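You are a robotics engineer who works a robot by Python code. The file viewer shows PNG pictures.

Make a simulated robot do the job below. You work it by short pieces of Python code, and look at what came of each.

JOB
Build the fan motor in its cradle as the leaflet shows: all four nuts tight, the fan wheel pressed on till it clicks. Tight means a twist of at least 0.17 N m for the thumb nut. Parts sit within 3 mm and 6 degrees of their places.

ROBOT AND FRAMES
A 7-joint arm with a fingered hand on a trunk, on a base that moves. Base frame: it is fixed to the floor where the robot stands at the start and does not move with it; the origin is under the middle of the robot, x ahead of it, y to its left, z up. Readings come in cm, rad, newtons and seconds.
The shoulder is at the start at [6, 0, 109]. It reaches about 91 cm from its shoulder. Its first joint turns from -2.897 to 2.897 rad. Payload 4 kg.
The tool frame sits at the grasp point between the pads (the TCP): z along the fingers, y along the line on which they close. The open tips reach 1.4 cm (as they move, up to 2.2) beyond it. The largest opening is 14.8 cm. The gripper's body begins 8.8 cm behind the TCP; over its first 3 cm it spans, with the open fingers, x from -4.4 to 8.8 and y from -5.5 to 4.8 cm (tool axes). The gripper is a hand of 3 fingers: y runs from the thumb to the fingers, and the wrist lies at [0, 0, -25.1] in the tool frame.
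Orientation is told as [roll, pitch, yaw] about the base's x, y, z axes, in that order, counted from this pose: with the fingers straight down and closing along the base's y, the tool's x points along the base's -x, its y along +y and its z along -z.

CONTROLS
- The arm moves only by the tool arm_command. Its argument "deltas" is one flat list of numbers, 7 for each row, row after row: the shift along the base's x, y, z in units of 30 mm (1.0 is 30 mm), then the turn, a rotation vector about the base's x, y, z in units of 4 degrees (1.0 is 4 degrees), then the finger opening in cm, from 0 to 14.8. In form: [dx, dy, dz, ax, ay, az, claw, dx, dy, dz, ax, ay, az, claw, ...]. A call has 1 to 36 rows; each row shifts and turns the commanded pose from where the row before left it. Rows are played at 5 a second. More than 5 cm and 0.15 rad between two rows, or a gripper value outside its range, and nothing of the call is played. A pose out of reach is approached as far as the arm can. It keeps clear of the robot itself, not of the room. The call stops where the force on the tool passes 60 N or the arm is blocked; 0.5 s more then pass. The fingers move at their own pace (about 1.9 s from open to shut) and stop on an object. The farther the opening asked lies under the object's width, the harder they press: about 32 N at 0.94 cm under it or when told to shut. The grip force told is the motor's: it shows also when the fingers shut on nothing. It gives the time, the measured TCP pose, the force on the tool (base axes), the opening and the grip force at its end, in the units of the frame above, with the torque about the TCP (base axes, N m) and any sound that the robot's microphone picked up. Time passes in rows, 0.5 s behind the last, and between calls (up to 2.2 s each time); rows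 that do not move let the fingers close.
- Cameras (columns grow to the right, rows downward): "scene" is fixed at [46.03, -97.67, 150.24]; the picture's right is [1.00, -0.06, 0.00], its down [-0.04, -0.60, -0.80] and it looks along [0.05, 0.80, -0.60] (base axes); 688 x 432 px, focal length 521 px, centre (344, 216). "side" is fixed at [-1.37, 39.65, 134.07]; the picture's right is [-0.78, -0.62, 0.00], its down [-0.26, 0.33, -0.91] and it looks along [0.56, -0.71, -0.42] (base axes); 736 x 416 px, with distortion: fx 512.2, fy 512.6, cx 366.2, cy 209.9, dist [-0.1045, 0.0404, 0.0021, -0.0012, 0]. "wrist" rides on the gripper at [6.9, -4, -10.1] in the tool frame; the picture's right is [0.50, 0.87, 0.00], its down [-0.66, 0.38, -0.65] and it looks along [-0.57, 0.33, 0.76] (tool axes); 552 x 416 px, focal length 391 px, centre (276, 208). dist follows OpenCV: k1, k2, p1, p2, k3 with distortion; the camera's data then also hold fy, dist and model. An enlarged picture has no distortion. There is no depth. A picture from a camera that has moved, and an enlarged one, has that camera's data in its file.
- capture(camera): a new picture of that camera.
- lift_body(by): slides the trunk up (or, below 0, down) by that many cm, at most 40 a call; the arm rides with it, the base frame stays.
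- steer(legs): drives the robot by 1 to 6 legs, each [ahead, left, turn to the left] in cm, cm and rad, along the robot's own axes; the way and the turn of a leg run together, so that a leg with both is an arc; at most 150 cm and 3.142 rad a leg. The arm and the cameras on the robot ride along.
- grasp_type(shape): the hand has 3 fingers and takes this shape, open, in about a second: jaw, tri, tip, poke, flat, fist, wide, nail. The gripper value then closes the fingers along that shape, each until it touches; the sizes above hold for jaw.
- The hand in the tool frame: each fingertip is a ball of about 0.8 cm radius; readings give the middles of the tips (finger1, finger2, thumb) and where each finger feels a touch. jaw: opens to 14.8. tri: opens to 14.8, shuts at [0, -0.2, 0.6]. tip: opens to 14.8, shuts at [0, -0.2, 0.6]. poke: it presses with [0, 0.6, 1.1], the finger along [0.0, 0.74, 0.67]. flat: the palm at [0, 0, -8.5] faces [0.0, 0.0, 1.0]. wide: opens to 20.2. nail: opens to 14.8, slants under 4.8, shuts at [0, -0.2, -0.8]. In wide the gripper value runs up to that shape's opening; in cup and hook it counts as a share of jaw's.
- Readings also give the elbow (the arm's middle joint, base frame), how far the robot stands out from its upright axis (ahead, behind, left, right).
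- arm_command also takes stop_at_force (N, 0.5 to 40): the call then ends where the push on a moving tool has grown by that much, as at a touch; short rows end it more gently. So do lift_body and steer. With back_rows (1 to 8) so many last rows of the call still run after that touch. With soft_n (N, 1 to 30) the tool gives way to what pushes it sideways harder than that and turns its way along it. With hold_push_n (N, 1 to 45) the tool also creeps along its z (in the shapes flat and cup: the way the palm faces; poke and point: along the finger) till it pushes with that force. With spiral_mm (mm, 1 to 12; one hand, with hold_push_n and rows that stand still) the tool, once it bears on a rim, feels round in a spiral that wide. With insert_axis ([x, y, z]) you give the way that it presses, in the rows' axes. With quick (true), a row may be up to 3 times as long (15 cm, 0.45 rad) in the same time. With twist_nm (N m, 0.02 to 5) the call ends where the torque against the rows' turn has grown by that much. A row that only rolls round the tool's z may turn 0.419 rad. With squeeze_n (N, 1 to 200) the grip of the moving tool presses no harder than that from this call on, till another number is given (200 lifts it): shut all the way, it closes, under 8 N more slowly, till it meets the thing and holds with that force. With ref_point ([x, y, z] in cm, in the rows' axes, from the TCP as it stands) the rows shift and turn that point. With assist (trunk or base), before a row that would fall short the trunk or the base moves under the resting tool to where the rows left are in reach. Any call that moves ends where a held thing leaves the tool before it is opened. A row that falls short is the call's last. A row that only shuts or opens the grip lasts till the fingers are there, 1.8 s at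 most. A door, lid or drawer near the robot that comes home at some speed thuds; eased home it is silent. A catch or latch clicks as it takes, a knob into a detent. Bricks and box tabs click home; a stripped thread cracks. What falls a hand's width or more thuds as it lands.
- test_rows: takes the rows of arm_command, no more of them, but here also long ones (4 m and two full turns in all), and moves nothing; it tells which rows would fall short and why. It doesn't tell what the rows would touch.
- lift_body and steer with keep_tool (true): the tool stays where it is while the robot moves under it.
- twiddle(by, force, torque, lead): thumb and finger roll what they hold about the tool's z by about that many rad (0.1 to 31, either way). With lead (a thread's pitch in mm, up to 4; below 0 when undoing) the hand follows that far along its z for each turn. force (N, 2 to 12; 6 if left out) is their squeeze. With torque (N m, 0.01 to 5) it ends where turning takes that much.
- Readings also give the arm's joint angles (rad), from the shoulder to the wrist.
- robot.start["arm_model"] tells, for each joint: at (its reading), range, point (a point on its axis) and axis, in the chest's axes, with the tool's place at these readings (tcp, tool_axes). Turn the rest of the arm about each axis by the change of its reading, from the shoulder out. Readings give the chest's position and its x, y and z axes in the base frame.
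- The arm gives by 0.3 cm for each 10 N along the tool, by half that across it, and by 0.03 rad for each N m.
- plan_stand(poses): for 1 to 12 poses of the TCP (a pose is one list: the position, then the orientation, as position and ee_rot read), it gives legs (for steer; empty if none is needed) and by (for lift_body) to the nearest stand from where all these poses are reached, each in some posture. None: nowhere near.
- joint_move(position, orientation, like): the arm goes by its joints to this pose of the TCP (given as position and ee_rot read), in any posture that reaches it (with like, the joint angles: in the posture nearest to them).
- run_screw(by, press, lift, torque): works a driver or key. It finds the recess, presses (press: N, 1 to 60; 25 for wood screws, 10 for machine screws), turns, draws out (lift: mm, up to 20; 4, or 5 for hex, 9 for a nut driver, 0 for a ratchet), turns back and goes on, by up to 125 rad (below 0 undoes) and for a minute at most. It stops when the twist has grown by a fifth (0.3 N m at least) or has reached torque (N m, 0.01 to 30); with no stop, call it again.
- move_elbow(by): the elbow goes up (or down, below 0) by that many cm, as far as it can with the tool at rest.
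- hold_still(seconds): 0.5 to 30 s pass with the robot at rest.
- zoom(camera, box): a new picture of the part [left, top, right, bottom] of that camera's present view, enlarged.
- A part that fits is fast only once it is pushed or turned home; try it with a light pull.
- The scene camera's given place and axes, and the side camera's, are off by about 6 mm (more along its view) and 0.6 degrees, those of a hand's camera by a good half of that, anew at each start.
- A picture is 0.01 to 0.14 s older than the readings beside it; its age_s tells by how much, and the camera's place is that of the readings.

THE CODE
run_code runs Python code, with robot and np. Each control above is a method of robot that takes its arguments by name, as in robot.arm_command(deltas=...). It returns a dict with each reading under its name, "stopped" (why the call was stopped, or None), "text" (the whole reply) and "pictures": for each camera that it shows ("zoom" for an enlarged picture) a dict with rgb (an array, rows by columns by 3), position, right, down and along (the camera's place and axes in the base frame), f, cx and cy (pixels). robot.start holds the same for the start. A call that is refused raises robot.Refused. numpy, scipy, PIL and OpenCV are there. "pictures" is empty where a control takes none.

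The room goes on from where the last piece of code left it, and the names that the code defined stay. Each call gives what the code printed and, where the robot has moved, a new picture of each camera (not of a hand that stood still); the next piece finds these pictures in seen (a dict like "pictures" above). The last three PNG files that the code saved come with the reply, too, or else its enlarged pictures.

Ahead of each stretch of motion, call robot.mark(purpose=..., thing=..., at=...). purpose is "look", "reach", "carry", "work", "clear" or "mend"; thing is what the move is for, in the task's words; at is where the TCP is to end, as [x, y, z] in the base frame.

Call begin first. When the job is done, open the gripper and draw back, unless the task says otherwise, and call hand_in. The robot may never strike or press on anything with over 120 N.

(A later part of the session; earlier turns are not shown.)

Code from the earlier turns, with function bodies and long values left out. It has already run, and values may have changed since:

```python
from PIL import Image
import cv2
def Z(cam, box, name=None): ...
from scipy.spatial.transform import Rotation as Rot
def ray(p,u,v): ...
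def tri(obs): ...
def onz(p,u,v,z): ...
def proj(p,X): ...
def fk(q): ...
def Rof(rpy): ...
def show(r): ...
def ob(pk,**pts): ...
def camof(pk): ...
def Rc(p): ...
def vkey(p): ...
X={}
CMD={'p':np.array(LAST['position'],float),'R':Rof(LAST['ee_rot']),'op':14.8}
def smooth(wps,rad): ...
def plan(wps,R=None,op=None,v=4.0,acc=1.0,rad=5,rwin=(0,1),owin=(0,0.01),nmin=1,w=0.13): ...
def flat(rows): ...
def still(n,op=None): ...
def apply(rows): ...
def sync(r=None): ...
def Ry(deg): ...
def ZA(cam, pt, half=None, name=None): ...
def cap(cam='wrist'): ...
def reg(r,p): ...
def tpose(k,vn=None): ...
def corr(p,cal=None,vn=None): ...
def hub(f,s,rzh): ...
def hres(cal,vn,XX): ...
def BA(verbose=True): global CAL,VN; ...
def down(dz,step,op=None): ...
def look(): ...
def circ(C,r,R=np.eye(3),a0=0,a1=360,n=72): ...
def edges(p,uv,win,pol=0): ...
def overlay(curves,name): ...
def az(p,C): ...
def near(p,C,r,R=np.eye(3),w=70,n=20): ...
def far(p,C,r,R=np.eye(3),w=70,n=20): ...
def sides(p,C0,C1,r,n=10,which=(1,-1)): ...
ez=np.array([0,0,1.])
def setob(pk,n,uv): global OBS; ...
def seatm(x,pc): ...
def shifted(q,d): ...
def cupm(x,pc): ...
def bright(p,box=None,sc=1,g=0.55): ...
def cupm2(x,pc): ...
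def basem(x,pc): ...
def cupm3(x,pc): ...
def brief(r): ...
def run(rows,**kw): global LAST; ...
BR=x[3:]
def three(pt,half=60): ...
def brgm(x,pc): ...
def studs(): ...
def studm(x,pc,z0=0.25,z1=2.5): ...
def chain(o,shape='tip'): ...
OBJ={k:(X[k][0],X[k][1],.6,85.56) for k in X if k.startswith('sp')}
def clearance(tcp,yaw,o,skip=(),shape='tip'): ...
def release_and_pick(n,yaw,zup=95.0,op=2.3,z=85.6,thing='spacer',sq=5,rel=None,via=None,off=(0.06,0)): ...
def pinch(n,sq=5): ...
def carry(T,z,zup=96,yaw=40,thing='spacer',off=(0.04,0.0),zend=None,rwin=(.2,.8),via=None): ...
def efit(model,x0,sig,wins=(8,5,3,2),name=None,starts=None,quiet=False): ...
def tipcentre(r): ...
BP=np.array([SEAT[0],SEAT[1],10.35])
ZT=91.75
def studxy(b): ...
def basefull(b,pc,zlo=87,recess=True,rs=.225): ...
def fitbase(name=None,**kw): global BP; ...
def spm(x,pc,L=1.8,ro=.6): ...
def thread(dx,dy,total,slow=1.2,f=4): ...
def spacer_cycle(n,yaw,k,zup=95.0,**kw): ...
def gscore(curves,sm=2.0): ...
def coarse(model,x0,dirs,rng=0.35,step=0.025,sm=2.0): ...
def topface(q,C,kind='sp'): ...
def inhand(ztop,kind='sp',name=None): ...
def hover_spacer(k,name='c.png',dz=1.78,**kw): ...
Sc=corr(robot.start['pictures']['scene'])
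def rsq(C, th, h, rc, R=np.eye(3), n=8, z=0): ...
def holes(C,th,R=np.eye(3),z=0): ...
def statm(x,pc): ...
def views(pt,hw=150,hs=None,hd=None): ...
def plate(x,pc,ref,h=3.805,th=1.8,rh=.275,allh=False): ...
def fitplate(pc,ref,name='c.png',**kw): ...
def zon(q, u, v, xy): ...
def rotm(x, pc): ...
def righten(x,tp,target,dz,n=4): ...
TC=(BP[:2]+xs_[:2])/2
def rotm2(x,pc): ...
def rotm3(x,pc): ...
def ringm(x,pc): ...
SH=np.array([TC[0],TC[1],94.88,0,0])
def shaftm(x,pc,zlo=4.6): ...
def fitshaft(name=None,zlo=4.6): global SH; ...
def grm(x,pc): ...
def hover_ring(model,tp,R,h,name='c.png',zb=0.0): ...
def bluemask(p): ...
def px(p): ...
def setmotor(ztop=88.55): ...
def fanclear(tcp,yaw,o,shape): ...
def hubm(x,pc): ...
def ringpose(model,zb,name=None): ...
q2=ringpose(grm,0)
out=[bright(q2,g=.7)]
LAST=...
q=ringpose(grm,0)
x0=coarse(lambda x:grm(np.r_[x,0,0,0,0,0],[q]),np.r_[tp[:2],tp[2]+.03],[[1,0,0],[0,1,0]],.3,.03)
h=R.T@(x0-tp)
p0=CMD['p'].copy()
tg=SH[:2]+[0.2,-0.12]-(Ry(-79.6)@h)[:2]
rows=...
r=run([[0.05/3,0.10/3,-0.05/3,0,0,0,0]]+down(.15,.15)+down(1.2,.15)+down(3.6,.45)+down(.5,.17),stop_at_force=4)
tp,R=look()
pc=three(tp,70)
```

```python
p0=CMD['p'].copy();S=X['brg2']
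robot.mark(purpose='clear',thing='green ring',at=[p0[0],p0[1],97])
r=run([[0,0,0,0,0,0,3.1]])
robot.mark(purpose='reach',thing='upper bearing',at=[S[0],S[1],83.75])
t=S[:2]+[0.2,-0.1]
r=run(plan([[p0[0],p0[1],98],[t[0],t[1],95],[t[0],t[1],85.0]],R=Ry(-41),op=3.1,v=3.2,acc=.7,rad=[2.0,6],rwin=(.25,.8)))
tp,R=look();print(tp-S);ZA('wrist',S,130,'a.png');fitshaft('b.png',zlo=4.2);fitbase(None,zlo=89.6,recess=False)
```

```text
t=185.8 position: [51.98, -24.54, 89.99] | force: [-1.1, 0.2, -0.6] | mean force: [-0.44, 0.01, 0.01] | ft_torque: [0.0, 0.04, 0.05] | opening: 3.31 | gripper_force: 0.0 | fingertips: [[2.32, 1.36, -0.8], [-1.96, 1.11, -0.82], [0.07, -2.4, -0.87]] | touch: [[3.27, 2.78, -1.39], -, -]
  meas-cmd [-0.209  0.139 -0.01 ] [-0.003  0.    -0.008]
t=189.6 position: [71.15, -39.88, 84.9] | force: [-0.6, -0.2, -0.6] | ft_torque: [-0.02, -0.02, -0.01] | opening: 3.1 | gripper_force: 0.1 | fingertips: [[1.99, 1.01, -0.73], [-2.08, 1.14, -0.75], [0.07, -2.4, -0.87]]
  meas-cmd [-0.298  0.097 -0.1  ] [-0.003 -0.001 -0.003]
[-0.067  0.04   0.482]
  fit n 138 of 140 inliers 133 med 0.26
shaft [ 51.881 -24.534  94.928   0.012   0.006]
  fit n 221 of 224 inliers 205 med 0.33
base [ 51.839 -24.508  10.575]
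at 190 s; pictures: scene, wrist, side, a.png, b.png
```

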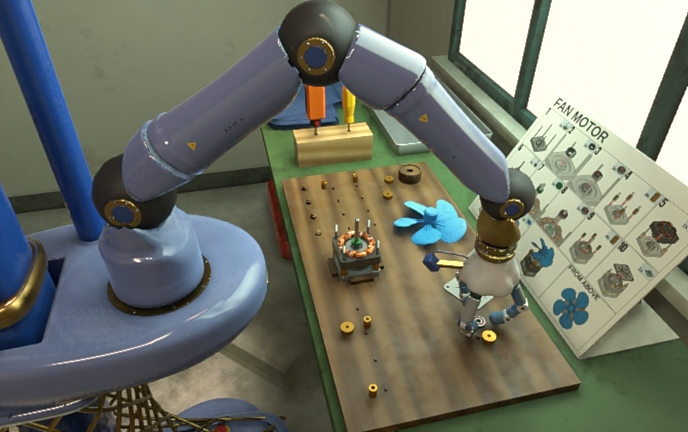

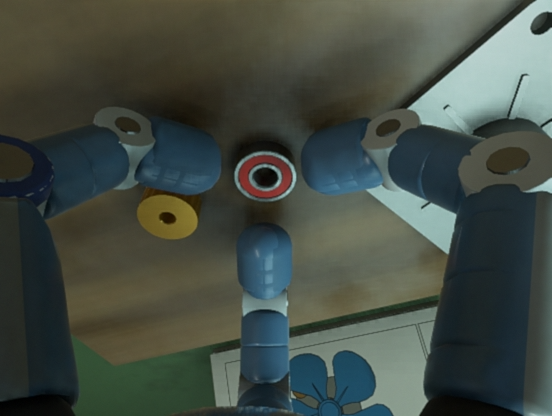

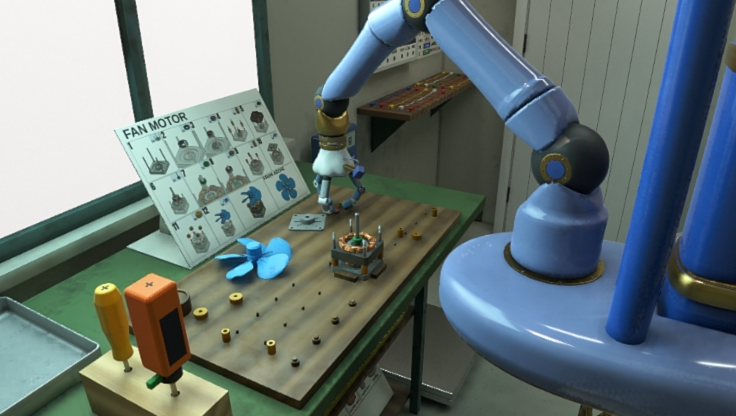

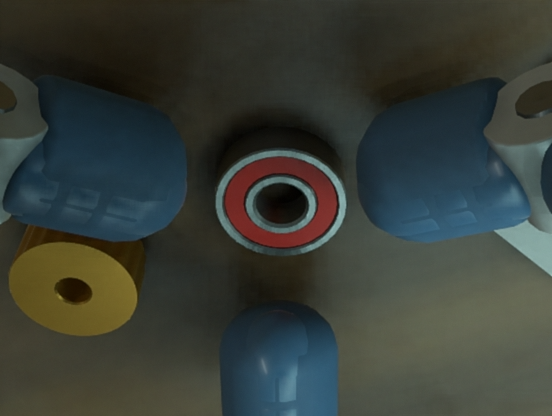

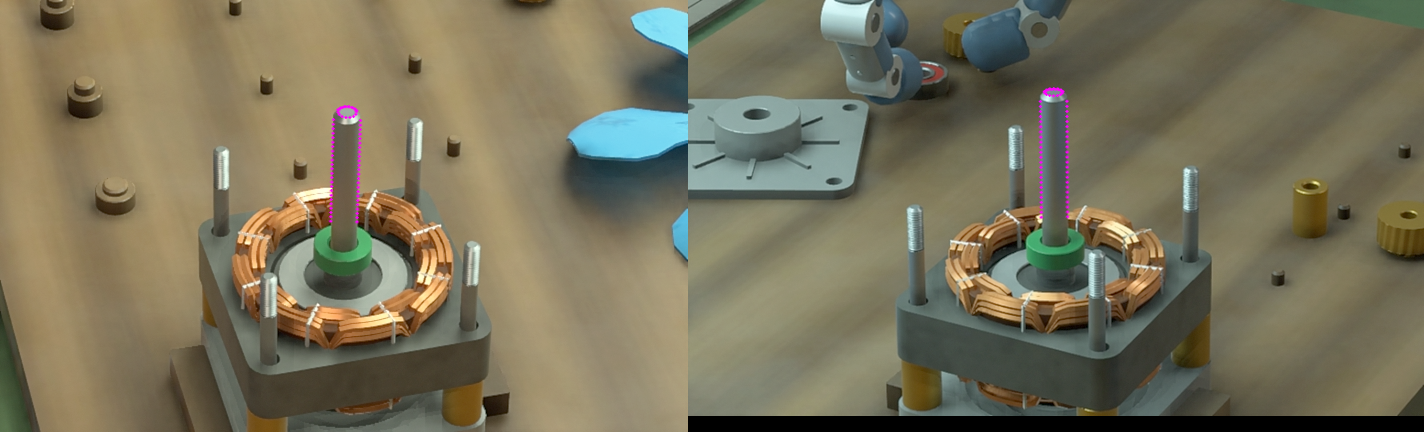

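```python
pcs=[corr(ZA(c,[TC[0],TC[1],90],None)) for c in('scene','side')]
for q in pcs:q['_c']={}
def ring_on(x,r_,h_): 
    o=[]
    for q in pcs: o+=[near(q,x[:3],r_,w=120,n=30),near(q,x[:3]-h_*ez,r_,w=70)]
    return o
print('green top',efit(lambda x:ring_on(x,.885,.545),[TC[0],TC[1],90.0],[.2]*3,wins=(6,4,2),name='a.png'))
r=run([[0.05/3,-0.04/3,-0.3/3,0,0,0,3.1]]+down(0.5,.25)+down(.48,.12),stop_at_force=2.5)
r=run(still(4,0.0),squeeze_n=8,hold_push_n=3)
tp,R=look();print(tp);pw=corr(ZA('wrist',tp+[0,0,.5],60,'b.png'));pw['_c']={}
```

```text
fit n 100 of 100 inliers 95 med 0.25
green top [ 51.851 -24.505  89.888]
t=191.7 position: [71.38, -39.87, 83.85] | force: [0.4, 0.3, 2.1] | ft_torque: [-0.03, 0.01, -0.03] | opening: 3.15 | gripper_force: 0.1 | fingertips: [[2.03, 1.19, -0.77], [-2.08, 1.14, -0.75], [0.07, -2.4, -0.87]] | touch: [-, -, [-0.02, -2.43, 0.0]] | stopped in row 7: the force on the tool changed by as much as was asked; the commanded pose now lies on the row's line, as far along as the tool got
  meas-cmd [-0.118  0.147  0.13 ] [-0.003 -0.001 -0.003]
t=193.1 position: [71.23, -39.9, 83.71] | force: [-0.1, 0.3, 1.2] | mean force: [0.35, -0.12, 2.83] | ft_torque: [0.0, 0.0, -0.01] | opening: 1.96 | gripper_force: 8.1 | fingertips: [[1.45, 0.79, -0.86], [-1.35, 0.91, -0.87], [0.04, -1.67, -0.85]] | touch: [[0.99, 0.38, -0.76], [-0.86, 0.59, -0.83], [-0.02, -1.24, -0.84]]
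  meas-cmd [-0.268  0.117 -0.14 ] [-0.003 -0.001 -0.003]
[ 71.251 -39.862  83.699]
at 193 s; pictures: scene, wrist, side, a.png, b.png
```

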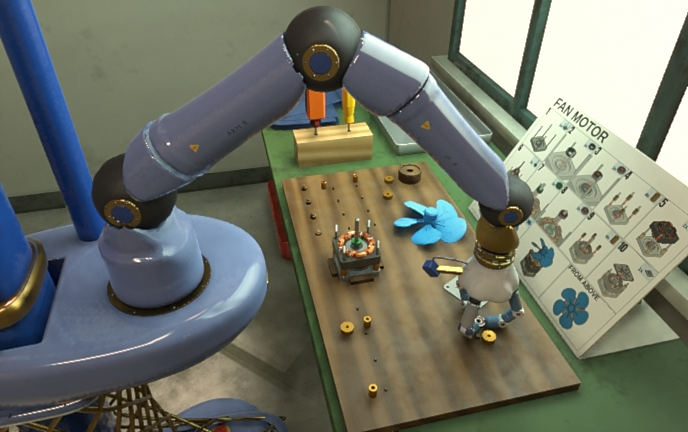

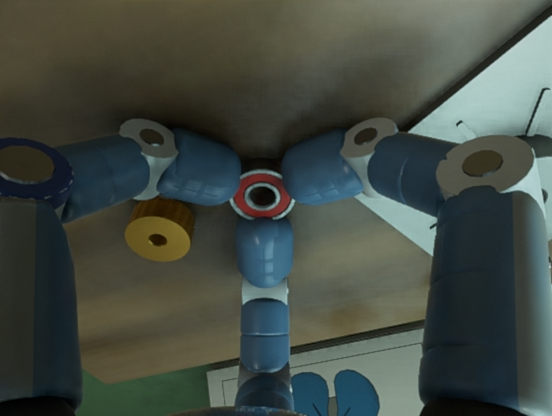

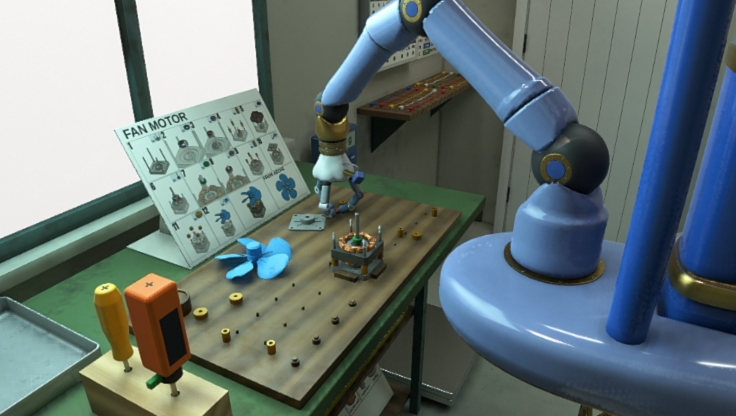

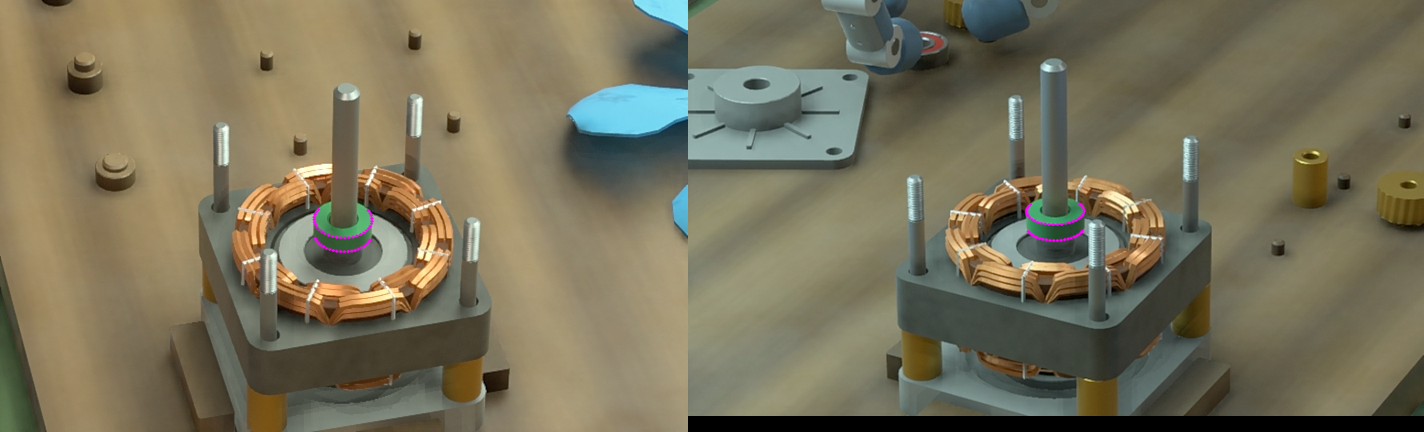

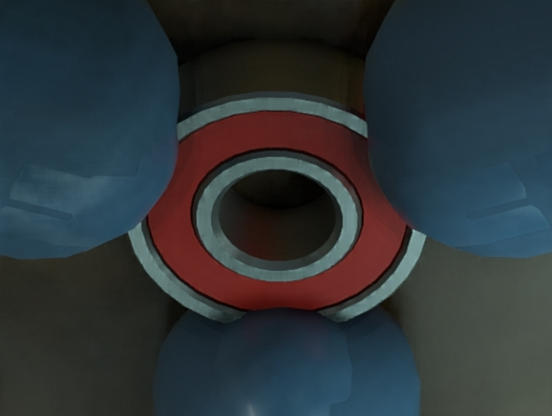

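```python
def brg2m(x,pc):
    Rr=Rot.from_rotvec([x[3],x[4],0]).as_matrix();C=np.array(x[:3]);n=Rr[:,2];o=[]
    for i,q in enumerate(pc):
        if i==0: q=shifted(q,x[5:8])
        o+=[near(q,C+.7*n,BR[0],Rr,40,12),far(q,C+.7*n,BR[0],Rr,75,20),(q,circ(C+.7*n,BR[1],Rr,n=30)),near(q,C+.04*n,1.1,Rr,25,10)]
    return o
x0=coarse(lambda x:brg2m(np.r_[x,0,0,0,0,0],[pw]),np.r_[tp[:2],83.76],[[1,0,0],[0,1,0]],.3,.03);h=R.T@(x0-tp);print(h)
robot.mark(purpose='carry',thing='upper bearing',at=[SH[0],SH[1],90.3])
p0=CMD['p'].copy();tg=SH[:2]+[0.22,-0.1]-(Ry(40.4)@h)[:2]
rows=plan([[p0[0],p0[1],97.3],[tg[0],tg[1],97.8],[tg[0],tg[1],95.55]],R=Ry(40.4),v=2.2,acc=.4,rad=[7,2],rwin=(.12,.88));print(len(rows))
r=run(rows)
tp,R=look();pc=three(tp+[0,0,0],60)
if not r['stopped']: x=hover_ring(brg2m,tp,R,h)
```

```text
[ 0.11  -0.057 -0.061]
23
t=198.1 position: [51.99, -24.36, 95.33] | force: [-0.6, -0.7, 0.1] | ft_torque: [0.02, -0.03, -0.01] | opening: 1.96 | gripper_force: 7.8 | fingertips: [[1.41, 0.78, -0.92], [-1.38, 0.72, -0.96], [0.04, -1.67, -0.85]] | touch: [[1.05, 0.36, -0.88], [-0.92, 0.46, -0.85], [-0.01, -1.21, -0.86]]
  meas-cmd [-0.157  0.16  -0.22 ] [ 0.003 -0.005 -0.005]
  fit n 137 of 144 inliers 125 med 0.39
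  fit n 208 of 232 inliers 174 med 0.43
fixed only [0.132 0.119 0.336] ring [ 51.992 -24.412  95.264  -0.007  -0.01   -0.05   -0.002   0.042] off [0.112 0.123 0.336]
at 198 s; pictures: scene, wrist, side, c.png
```

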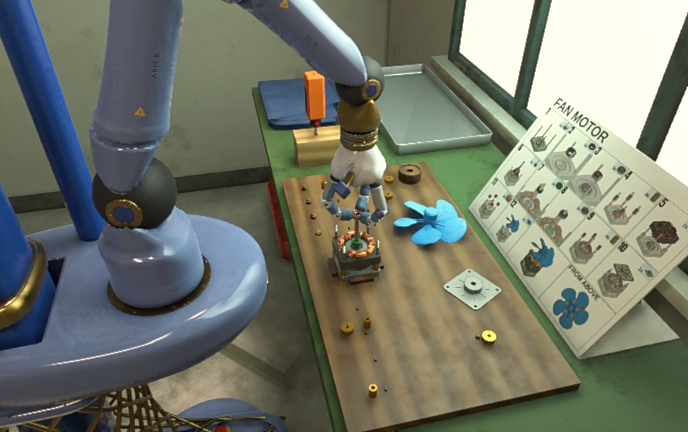

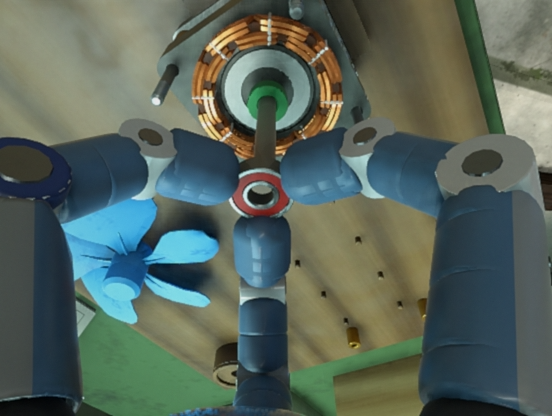

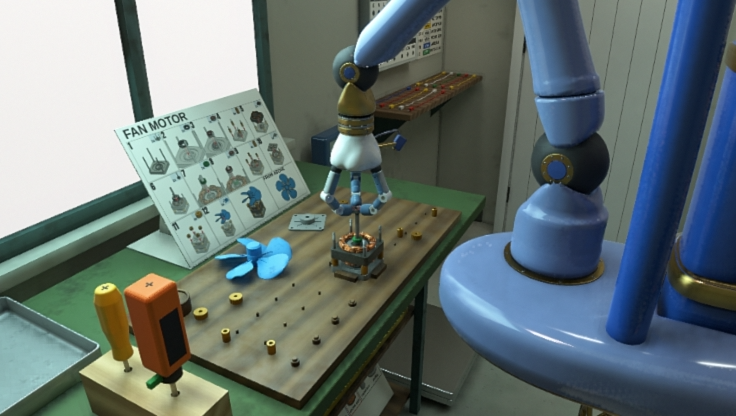

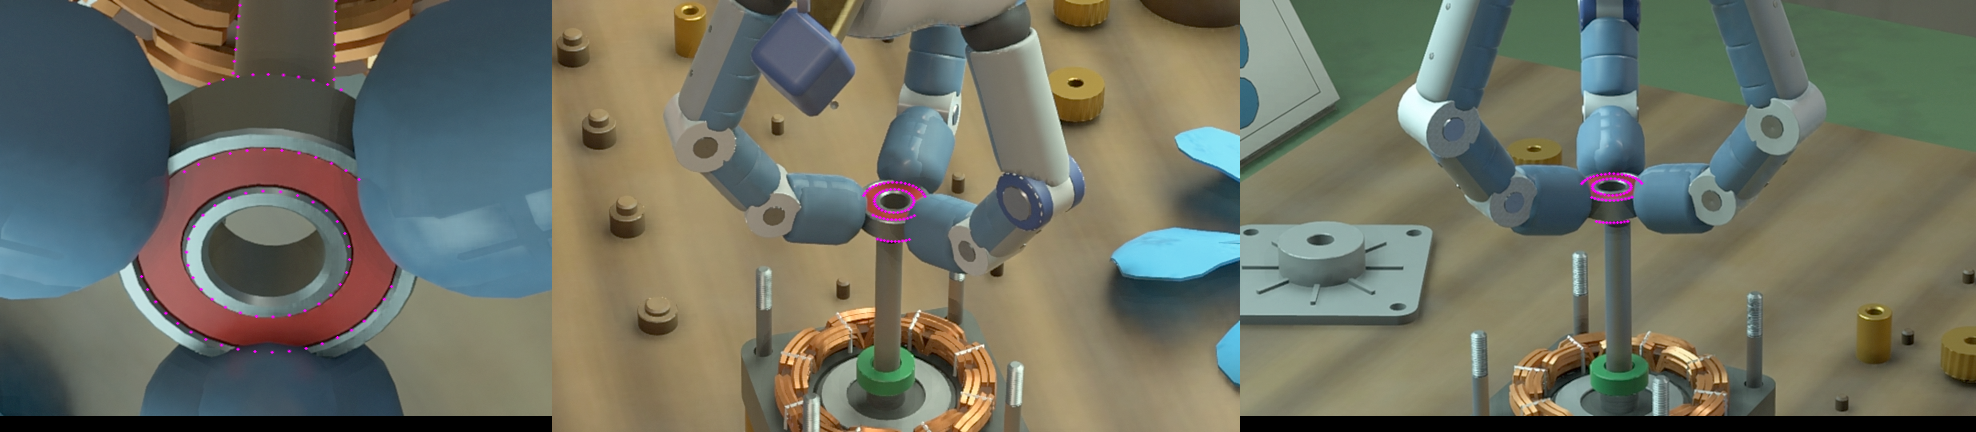

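```python
r=run([[-0.10/3,-0.11/3,-0.04/3,0,0,0,0]]+down(.1,.1)+down(1.05,.15)+down(3.5,.44)+down(.45,.15),stop_at_force=4)
tp,R=look();print(tp);pc=three(tp,70);Image.fromarray(np.hstack([pc[0]['rgb'],pc[1]['rgb'][:416],pc[2]['rgb']])).save('c.png')
for n in('sp3','sp6','sp1','sp2'):
    print(n,[(y,clearance([*X[n][:2],85.6],y,2.3,(n,'brg2'))) for y in range(-10,71,10)])
```

```text
t=202.6 position: [51.93, -24.53, 90.15] | force: [-0.6, 1.3, 0.3] | ft_torque: [0.03, -0.01, 0.0] | opening: 1.92 | gripper_force: 8.3 | fingertips: [[1.37, 0.81, -0.84], [-1.38, 0.72, -0.96], [0.04, -1.67, -0.85]] | touch: [[1.02, 0.4, -0.78], [-0.91, 0.41, -0.68], [-0.08, -1.13, -0.69]]
  meas-cmd [-0.117  0.1   -0.26 ] [ 0.004 -0.007 -0.005]
[ 51.901 -24.547  90.112]
sp3 [(-10, (-0.0, 'peg8')), (0, (0.04, 'peg8')), (10, (0.15, 'peg8')), (20, (-0.11, 'nut3')), (30, (-0.36, 'nut3')), (40, (-0.46, 'nut3')), (50, (-0.5, 'nut3')), (60, (-0.42, 'nut3')), (70, (-0.26, 'nut3'))]
sp6 [(-10, (-0.01, 'peg10')), (0, (0.02, 'peg10')), (10, (0.16, 'peg10')), (20, (0.39, 'peg10')), (30, (0.65, 'peg10')), (40, (0.93, 'peg10')), (50, (1.13, 'peg10')), (60, (0.85, 'peg10')), (70, (0.57, 'peg10'))]
sp1 [(-10, (0.61, 'peg0')), (0, (0.92, 'peg0')), (10, (0.96, 'big0')), (20, (0.65, 'big0')), (30, (0.47, 'big0')), (40, (0.2, 'peg0')), (50, (-0.06, 'peg0')), (60, (-0.23, 'peg0')), (70, (-0.27, 'peg0'))]
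sp2 [(-10, (-0.16, 'peg4')), (0, (-0.25, 'peg4')), (10, (-0.23, 'peg4')), (20, (-0.07, 'peg4')), (30, (0.19, 'peg4')), (40, (0.49, 'peg4')), (50, (0.8, 'peg4')), (60, (1.11, 'peg4')), (70, (0.97, 'peg4'))]
at 203 s; pictures: scene, wrist, side, c.png
```

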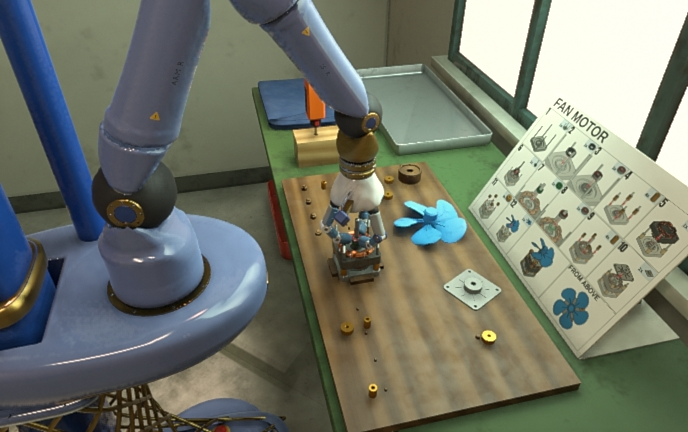

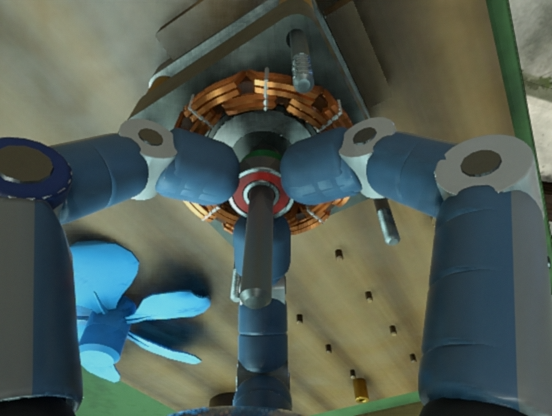

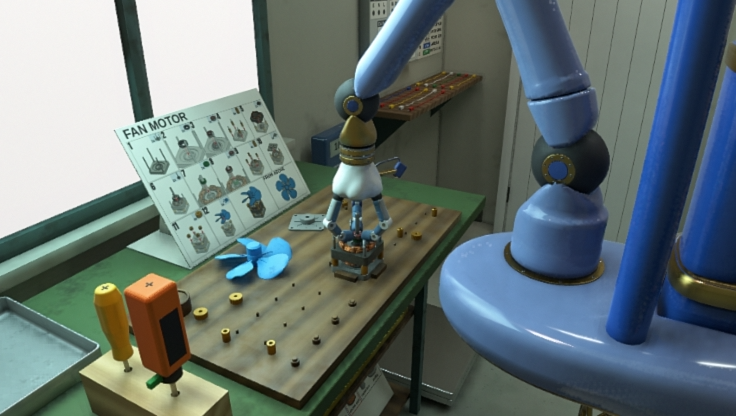

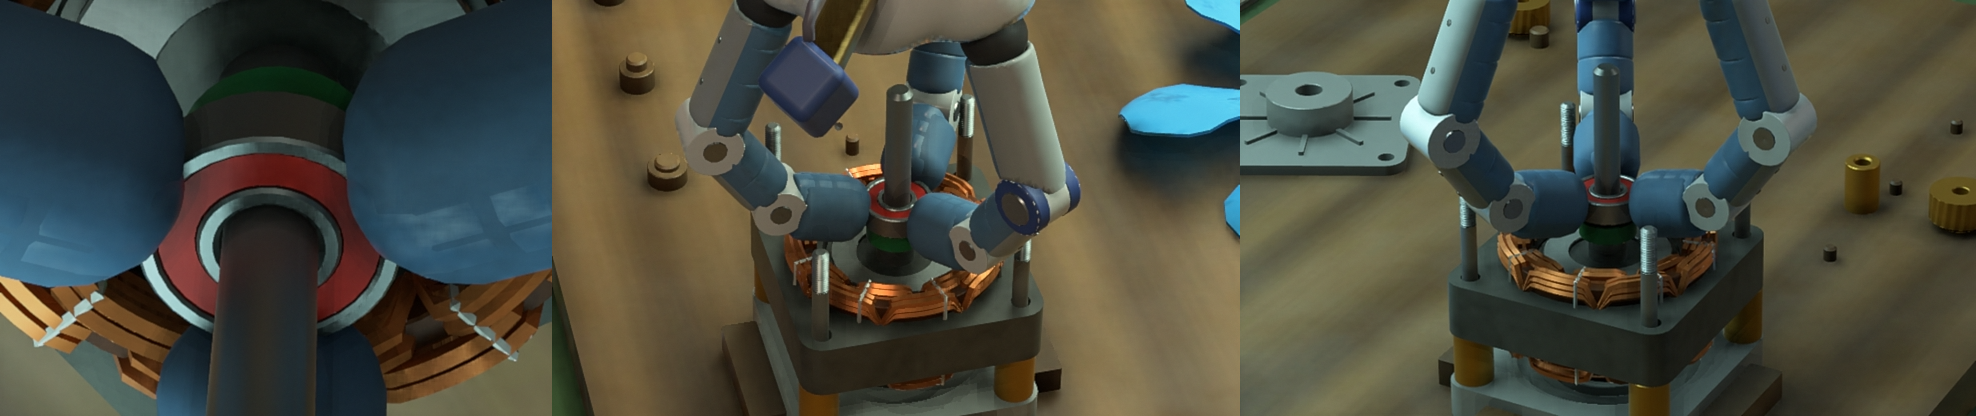

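```python
Sd=corr(robot.start['pictures']['side']);print('block',onz(Sc,297,165,82.1),onz(Sc,372,158,82.1),'driver top',tri([(Sc,314,73),(Sd,147,287)]),tri([(Sc,349,82),(Sd,104,289)]))
p0=CMD['p'].copy()
robot.mark(purpose='clear',thing='upper bearing',at=[52,-31,98.5])
r=run([[0,0,0,0,0,0,2.7]]+plan([[p0[0],p0[1],98.5],[52.1,-31,98.6]],op=2.7,v=3,acc=.8,rad=1.5))
S=X['sp6'];robot.mark(purpose='reach',thing='spacer',at=[S[0],S[1],85.6])
robot.grasp_type(shape='tip');CMD['op']=14.8
t=S[:2]+[0.18,-0.1]
r=run(plan([[t[0],t[1],96],[t[0],t[1],85.75]],R=Ry(40),op=2.3,v=3.0,acc=.7,rad=6))
tp,R=look();print(tp-S)
pcs=[corr(ZA(c,[TC[0],TC[1],90],None)) for c in('scene','side')]
for q in pcs:q['_c']={}
xb=efit(lambda x:[c for q in pcs for c in(near(q,x,BR[0],w=120,n=30),near(q,x,BR[1],w=100),near(q,x-.66*ez,1.1,w=60))],[TC[0],TC[1],90.6],[.2]*3,wins=(6,4,2),name='a.png');print('bearing top',xb)
fitbase(None,zlo=89.6,recess=False)
```

```text
block [39.939 15.425 82.1  ] [59.136 17.951 82.1  ] driver top (array([ 44.832,  18.62 , 104.598]), [np.float64(0.18014932639857656), np.float64(0.18014932639857323)]) (array([ 52.982,  19.771, 101.692]), [np.float64(0.2838928627518019), np.float64(0.2838928627518203)])
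t=205.7 position: [51.79, -30.94, 98.44] | force: [0.1, -0.4, 0.1] | ft_torque: [0.0, 0.03, 0.01] | opening: 2.67 | gripper_force: 0.1 | fingertips: [[1.8, 1.04, -0.89], [-1.92, 1.08, -0.81], [-0.02, -2.25, -0.8]]
  meas-cmd [-0.31  0.06 -0.16] [ 0.004 -0.007 -0.005]
t=210.0 position: [52.1, -52.44, 85.46] | force: [0.7, -0.3, 0.4] | ft_torque: [0.01, 0.01, 0.0] | opening: 2.21 | gripper_force: 0.0 | fingertips: [[1.55, 0.75, 0.49], [-1.56, 0.92, 0.52], [0.0, -1.9, 0.59]]
  meas-cmd [-0.336  0.266 -0.29 ] [ 0.004 -0.002 -0.004]
[-0.111  0.219 -0.048]
  fit n 68 of 140 inliers 67 med 0.26
bearing top [ 51.828 -24.506  90.634]
  fit n 155 of 224 inliers 131 med 0.41
base [ 51.82  -24.492  10.5  ]
at 210 s; pictures: scene, wrist, side, a.png
```

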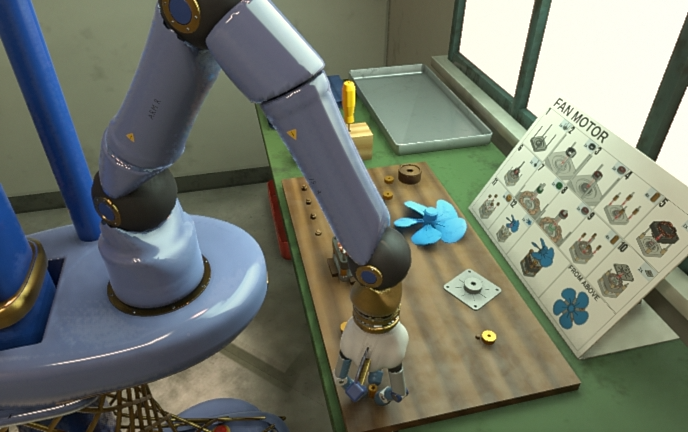

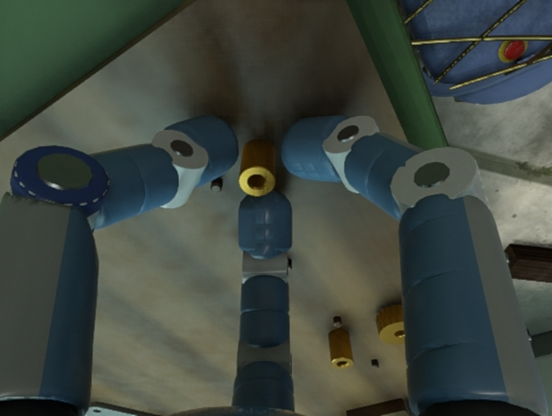

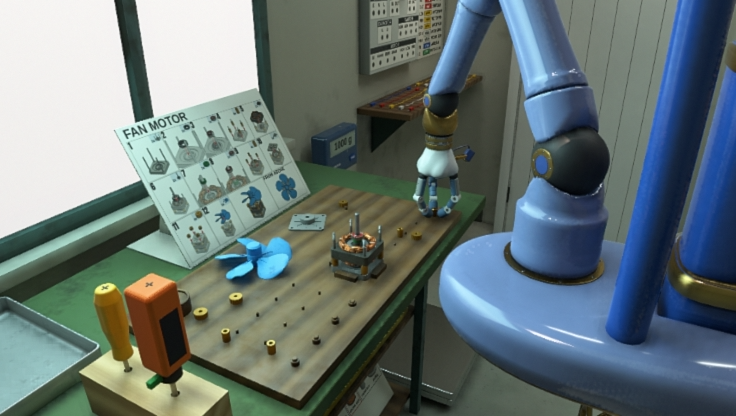

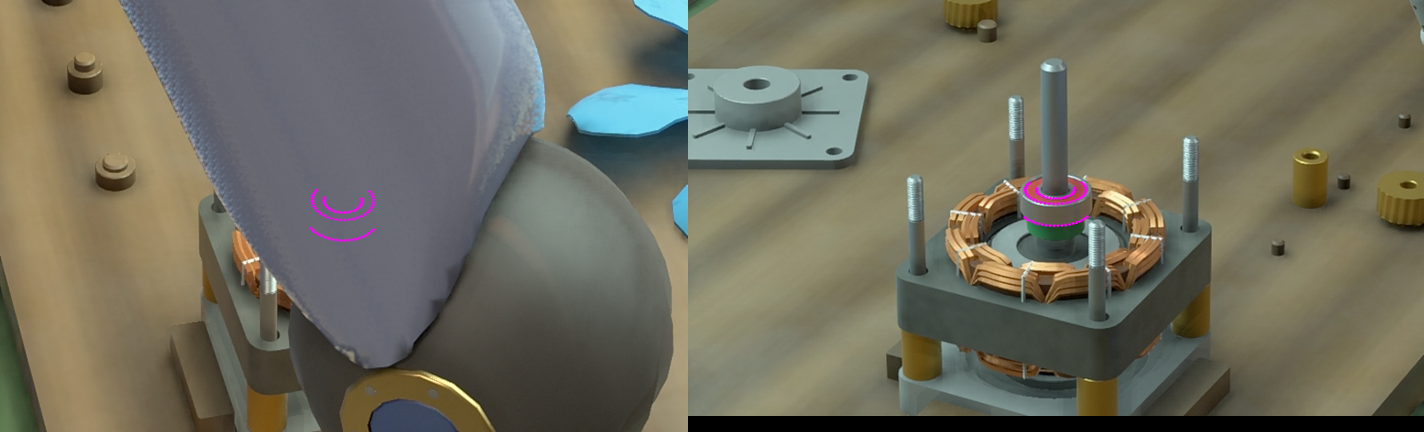

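```python
CMD['p']=CMD['p']+[-0.22,0.13,-0.17];BP[:]=[51.839,-24.508,10.55]
def pinch(n,d=(0,0),sq=5):
    rows=[]
    if np.linalg.norm(d)>0.12: rows=[[d[0]/3,d[1]/3,0,0,0,0,CMD['op']]]
    r=run(rows+still(3,0.0),squeeze_n=sq);OBJ.pop(n,None);return r
def tohover(k,yaw,z=93.95,zup=97.2,zend=91.1,thing='spacer'):
    c=np.r_[tipcentre(LAST),0]*0.8;T=np.r_[studxy(BP)[k],ZT]
    return carry(T,z,zup=zup,yaw=yaw,zend=zend,off=-(Ry(yaw)@c)[:2],thing=thing)
r=pinch('sp6',-0.8*(tp-S)[:2]);assert 0.6<r['opening']<1.3
tohover('D',65);x,xs=hover_spacer('D',zlo=89.6,recess=False,dz=1.72)
```

```text
t=211.7 position: [52.22, -52.66, 85.49] | force: [-0.6, -0.8, 0.5] | mean force: [0.19, 0.1, -0.26] | ft_torque: [-0.05, 0.05, 0.04] | opening: 0.79 | gripper_force: 4.8 | fingertips: [[1.13, 0.62, 0.64], [-1.02, 0.56, 0.6], [0.04, -1.05, 0.64]] | touch: [[0.62, 0.28, 0.62], [-0.37, 0.36, 0.55], [0.12, -0.62, 0.6]]
  meas-cmd [-0.085  0.091 -0.09 ] [ 0.004 -0.002 -0.004]
t=215.4 position: [49.39, -28.05, 93.82] | force: [-0.1, 0.1, 0.6] | ft_torque: [0.01, -0.01, 0.02] | opening: 0.8 | gripper_force: 4.7 | fingertips: [[1.15, 0.66, 0.5], [-1.02, 0.56, 0.6], [0.04, -1.05, 0.64]] | touch: [[0.57, 0.32, 0.64], [-0.48, 0.37, 0.62], [0.11, -0.58, 0.73]]
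  meas-cmd [-0.078  0.069 -0.13 ] [ 0.001 -0.004 -0.008]
  fit n 199 of 224 inliers 180 med 0.32
base [ 51.84  -24.517  10.476]
  fit n 96 of 100 inliers 71 med 0.54
  fit n 184 of 202 inliers 137 med 0.63
fixed only [ 0.013 -0.192  0.219] spacer [ 49.317 -28.267  91.975   0.034   0.015  -0.073   0.302  -0.478] off [-0.036 -0.135  0.225]
at 215 s; pictures: scene, wrist, side, c.png
```

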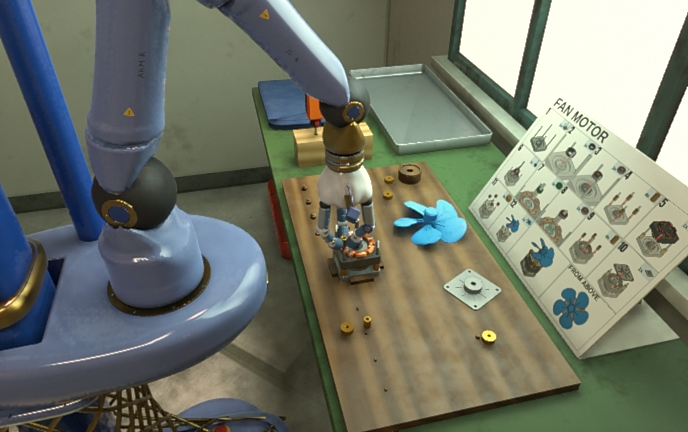

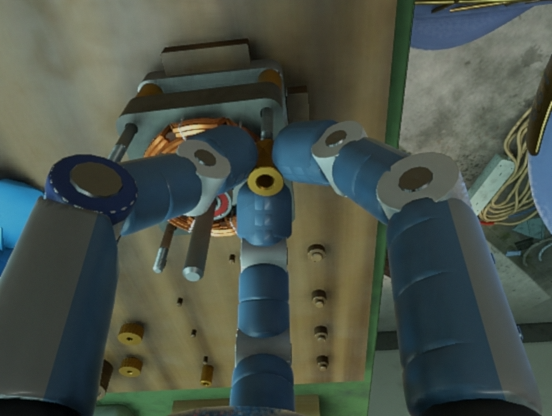

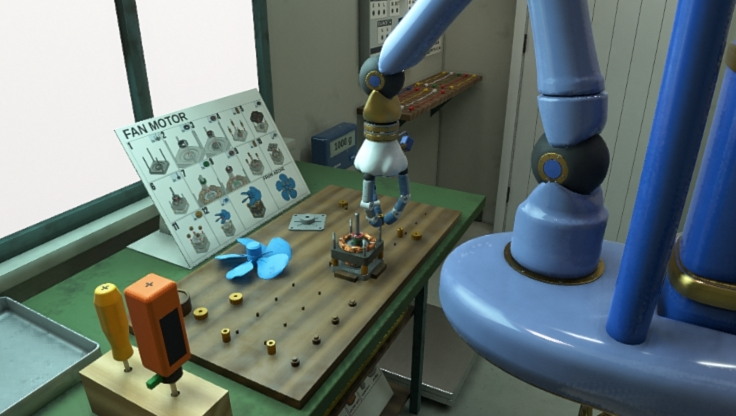

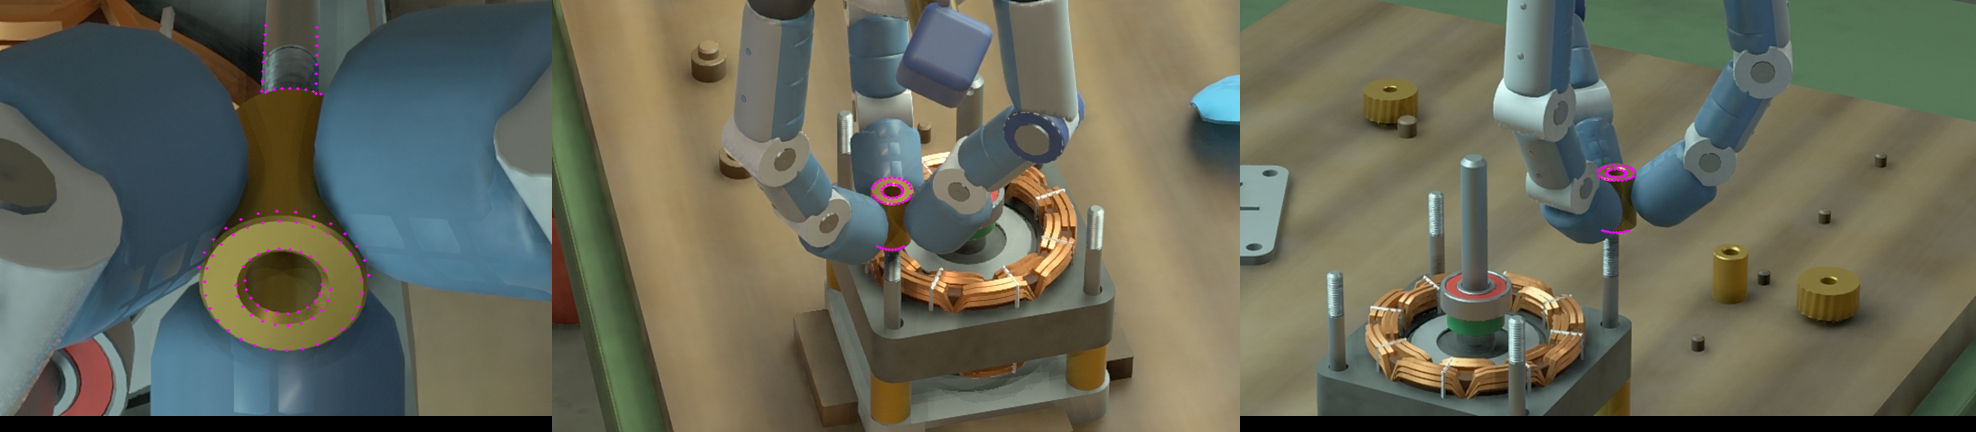

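```python
def detail(pt,curves_fn,name='c.png',half=55,sc=5,cams=('scene','side')):
    ims=[]
    for c in cams:
        q=corr(ZA(c,pt,None));u,v=proj(q,pt).astype(int);im=bright(q,[u-half,v-half,u+half,v+half],sc,.7).copy()
        for _,cv in curves_fn(q):
            for a,b in proj(q,cv): cv2.circle(im,(int((a-(u-half))*sc),int((b-(v-half))*sc)),2,(255,0,255),-1)
        ims.append(im)
    Image.fromarray(np.hstack(ims)).save(name)
def sp_curves(q,x,s):
    n=Rot.from_rotvec([x[3],x[4],0]).as_matrix()[:,2]
    return [(q,circ(x[:3]+1.8*n,.56,n=20)),near(q,x[:3]+.04*n,.6,n=10)]+sides(q,s-.2*ez,s-2.2*ez,.225,8)
detail(xs+[0,0,.3],lambda q:sp_curves(q,x,xs),half=75,sc=4)
```

```text
at 215 s; pictures: c.png
```

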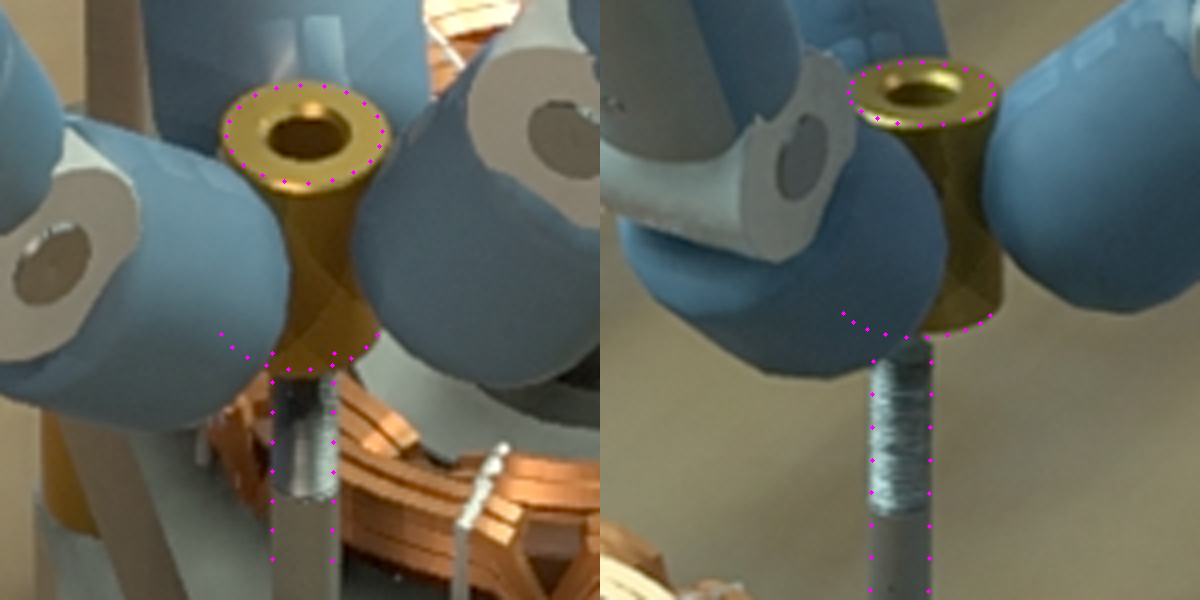

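```python
def thread2(dx,dy,total,f=4):
    return run([[dx/3,dy/3,0,0,0,0,CMD['op']]]+down(0.1,0.1)+down(1.0,0.2)+down(total-1.1,0.35),stop_at_force=f)
r=thread2(0.02,0.19,x[2]-89.25)
```

```text
t=218.2 position: [49.53, -27.82, 91.27] | force: [-1.2, -2.2, 0.3] | ft_torque: [0.01, 0.02, 0.0] | opening: 0.88 | gripper_force: 3.5 | fingertips: [[1.15, 0.65, 0.61], [-0.9, 0.51, 0.54], [0.0, -1.11, 0.5]] | touch: [[0.68, 0.35, 0.59], [-0.32, 0.38, 0.47], [0.08, -0.45, 0.43]]
  meas-cmd [0.042 0.109 0.045] [ 0.001 -0.004 -0.008]
at 218 s; pictures: scene, wrist, side
```

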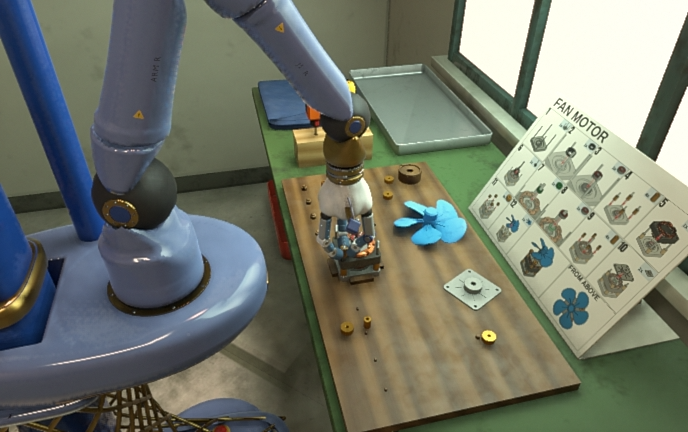

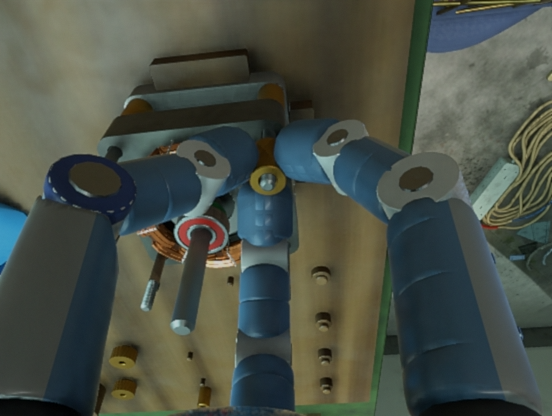

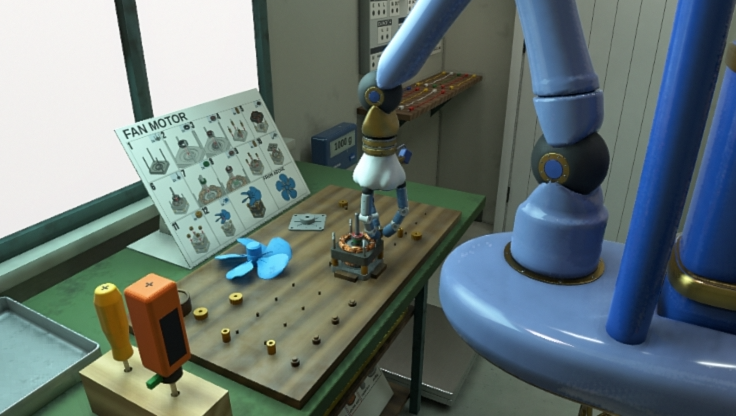

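```python
def upper_cycle(n,yaw,k,yaw2,op=2.3,z=85.65,via=None):
    tp=release_and_pick(n,yaw,zup=97.2,op=op,z=z,rel=2.1,off=(0.03,-0.05),via=via)
    d=(X[n]-tp)[:2];assert np.linalg.norm(d)<0.4
    r=pinch(n,0.8*d);assert 0.6<r['opening']<1.3
    dz=tp[2]-83.76
    tohover(k,yaw2,z=ZT+0.45+dz);x,xs=hover_spacer(k,zlo=90.5,recess=False,dz=dz);detail(xs+[0,0,.3],lambda q:sp_curves(q,x,xs),'b.png',half=75,sc=4);return x,xs
x,xs=upper_cycle('sp3',9,'C',40,op=2.1,z=85.72)
```

```text
t=219.6 position: [49.57, -27.78, 91.28] | force: [-1.0, 0.0, 0.3] | mean force: [-0.43, -0.59, 0.33] | ft_torque: [0.0, -0.02, 0.02] | opening: 2.15 | gripper_force: 0.1 | fingertips: [[1.59, 0.93, 0.58], [-1.6, 0.9, 0.58], [0.0, -1.81, 0.59]]
  meas-cmd [0.082 0.149 0.055] [ 0.003 -0.005 -0.008]
t=223.7 position: [52.59, -39.63, 85.59] | force: [0.1, -0.1, 0.8] | ft_torque: [0.01, 0.06, 0.04] | opening: 2.16 | gripper_force: 0.2 | fingertips: [[1.59, 0.93, 0.58], [-1.6, 0.9, 0.58], [0.04, -1.92, 0.58]]
  meas-cmd [-0.07  -0.079 -0.13 ] [-0.001 -0.003 -0.003]
tool-part [-0.023 -0.074]
t=225.4 position: [52.73, -39.74, 85.57] | force: [1.4, -2.5, 0.2] | mean force: [0.31, -1.0, 0.3] | ft_torque: [-0.01, -0.04, 0.03] | opening: 1.02 | gripper_force: 5.5 | fingertips: [[0.97, 0.39, 0.57], [-1.09, 0.49, 0.49], [-0.01, -1.44, 0.52]] | touch: [[0.41, 0.23, 0.64], [-0.52, 0.15, 0.67], [0.22, -1.21, 1.07]]
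  meas-cmd [ 0.07  -0.189 -0.15 ] [-0.002 -0.003 -0.003]
t=228.5 position: [55.36, -26.87, 94.01] | force: [-0.3, 0.1, 0.2] | ft_torque: [-0.04, 0.0, -0.01] | opening: 0.93 | gripper_force: 3.8 | fingertips: [[0.78, 0.63, 0.57], [-1.06, 0.75, 0.53], [-0.01, -1.21, 0.48]] | touch: [[0.39, 0.41, 0.58], [-0.64, 0.41, 0.63], [-0.18, -0.56, 0.5]]
  meas-cmd [ 0.073  0.047 -0.028] [ 0.001 -0.003 -0.006]
  fit n 221 of 224 inliers 220 med 0.33
base [ 51.847 -24.509  10.498]
  fit n 94 of 100 inliers 78 med 0.54
  fit n 187 of 202 inliers 143 med 0.63
fixed only [0.011 0.068 0.372] spacer [ 55.454 -26.935  92.127  -0.012   0.004   0.094   0.218  -0.318] off [-0.01   0.06   0.377]
at 229 s; pictures: scene, wrist, side, c.png, b.png
```

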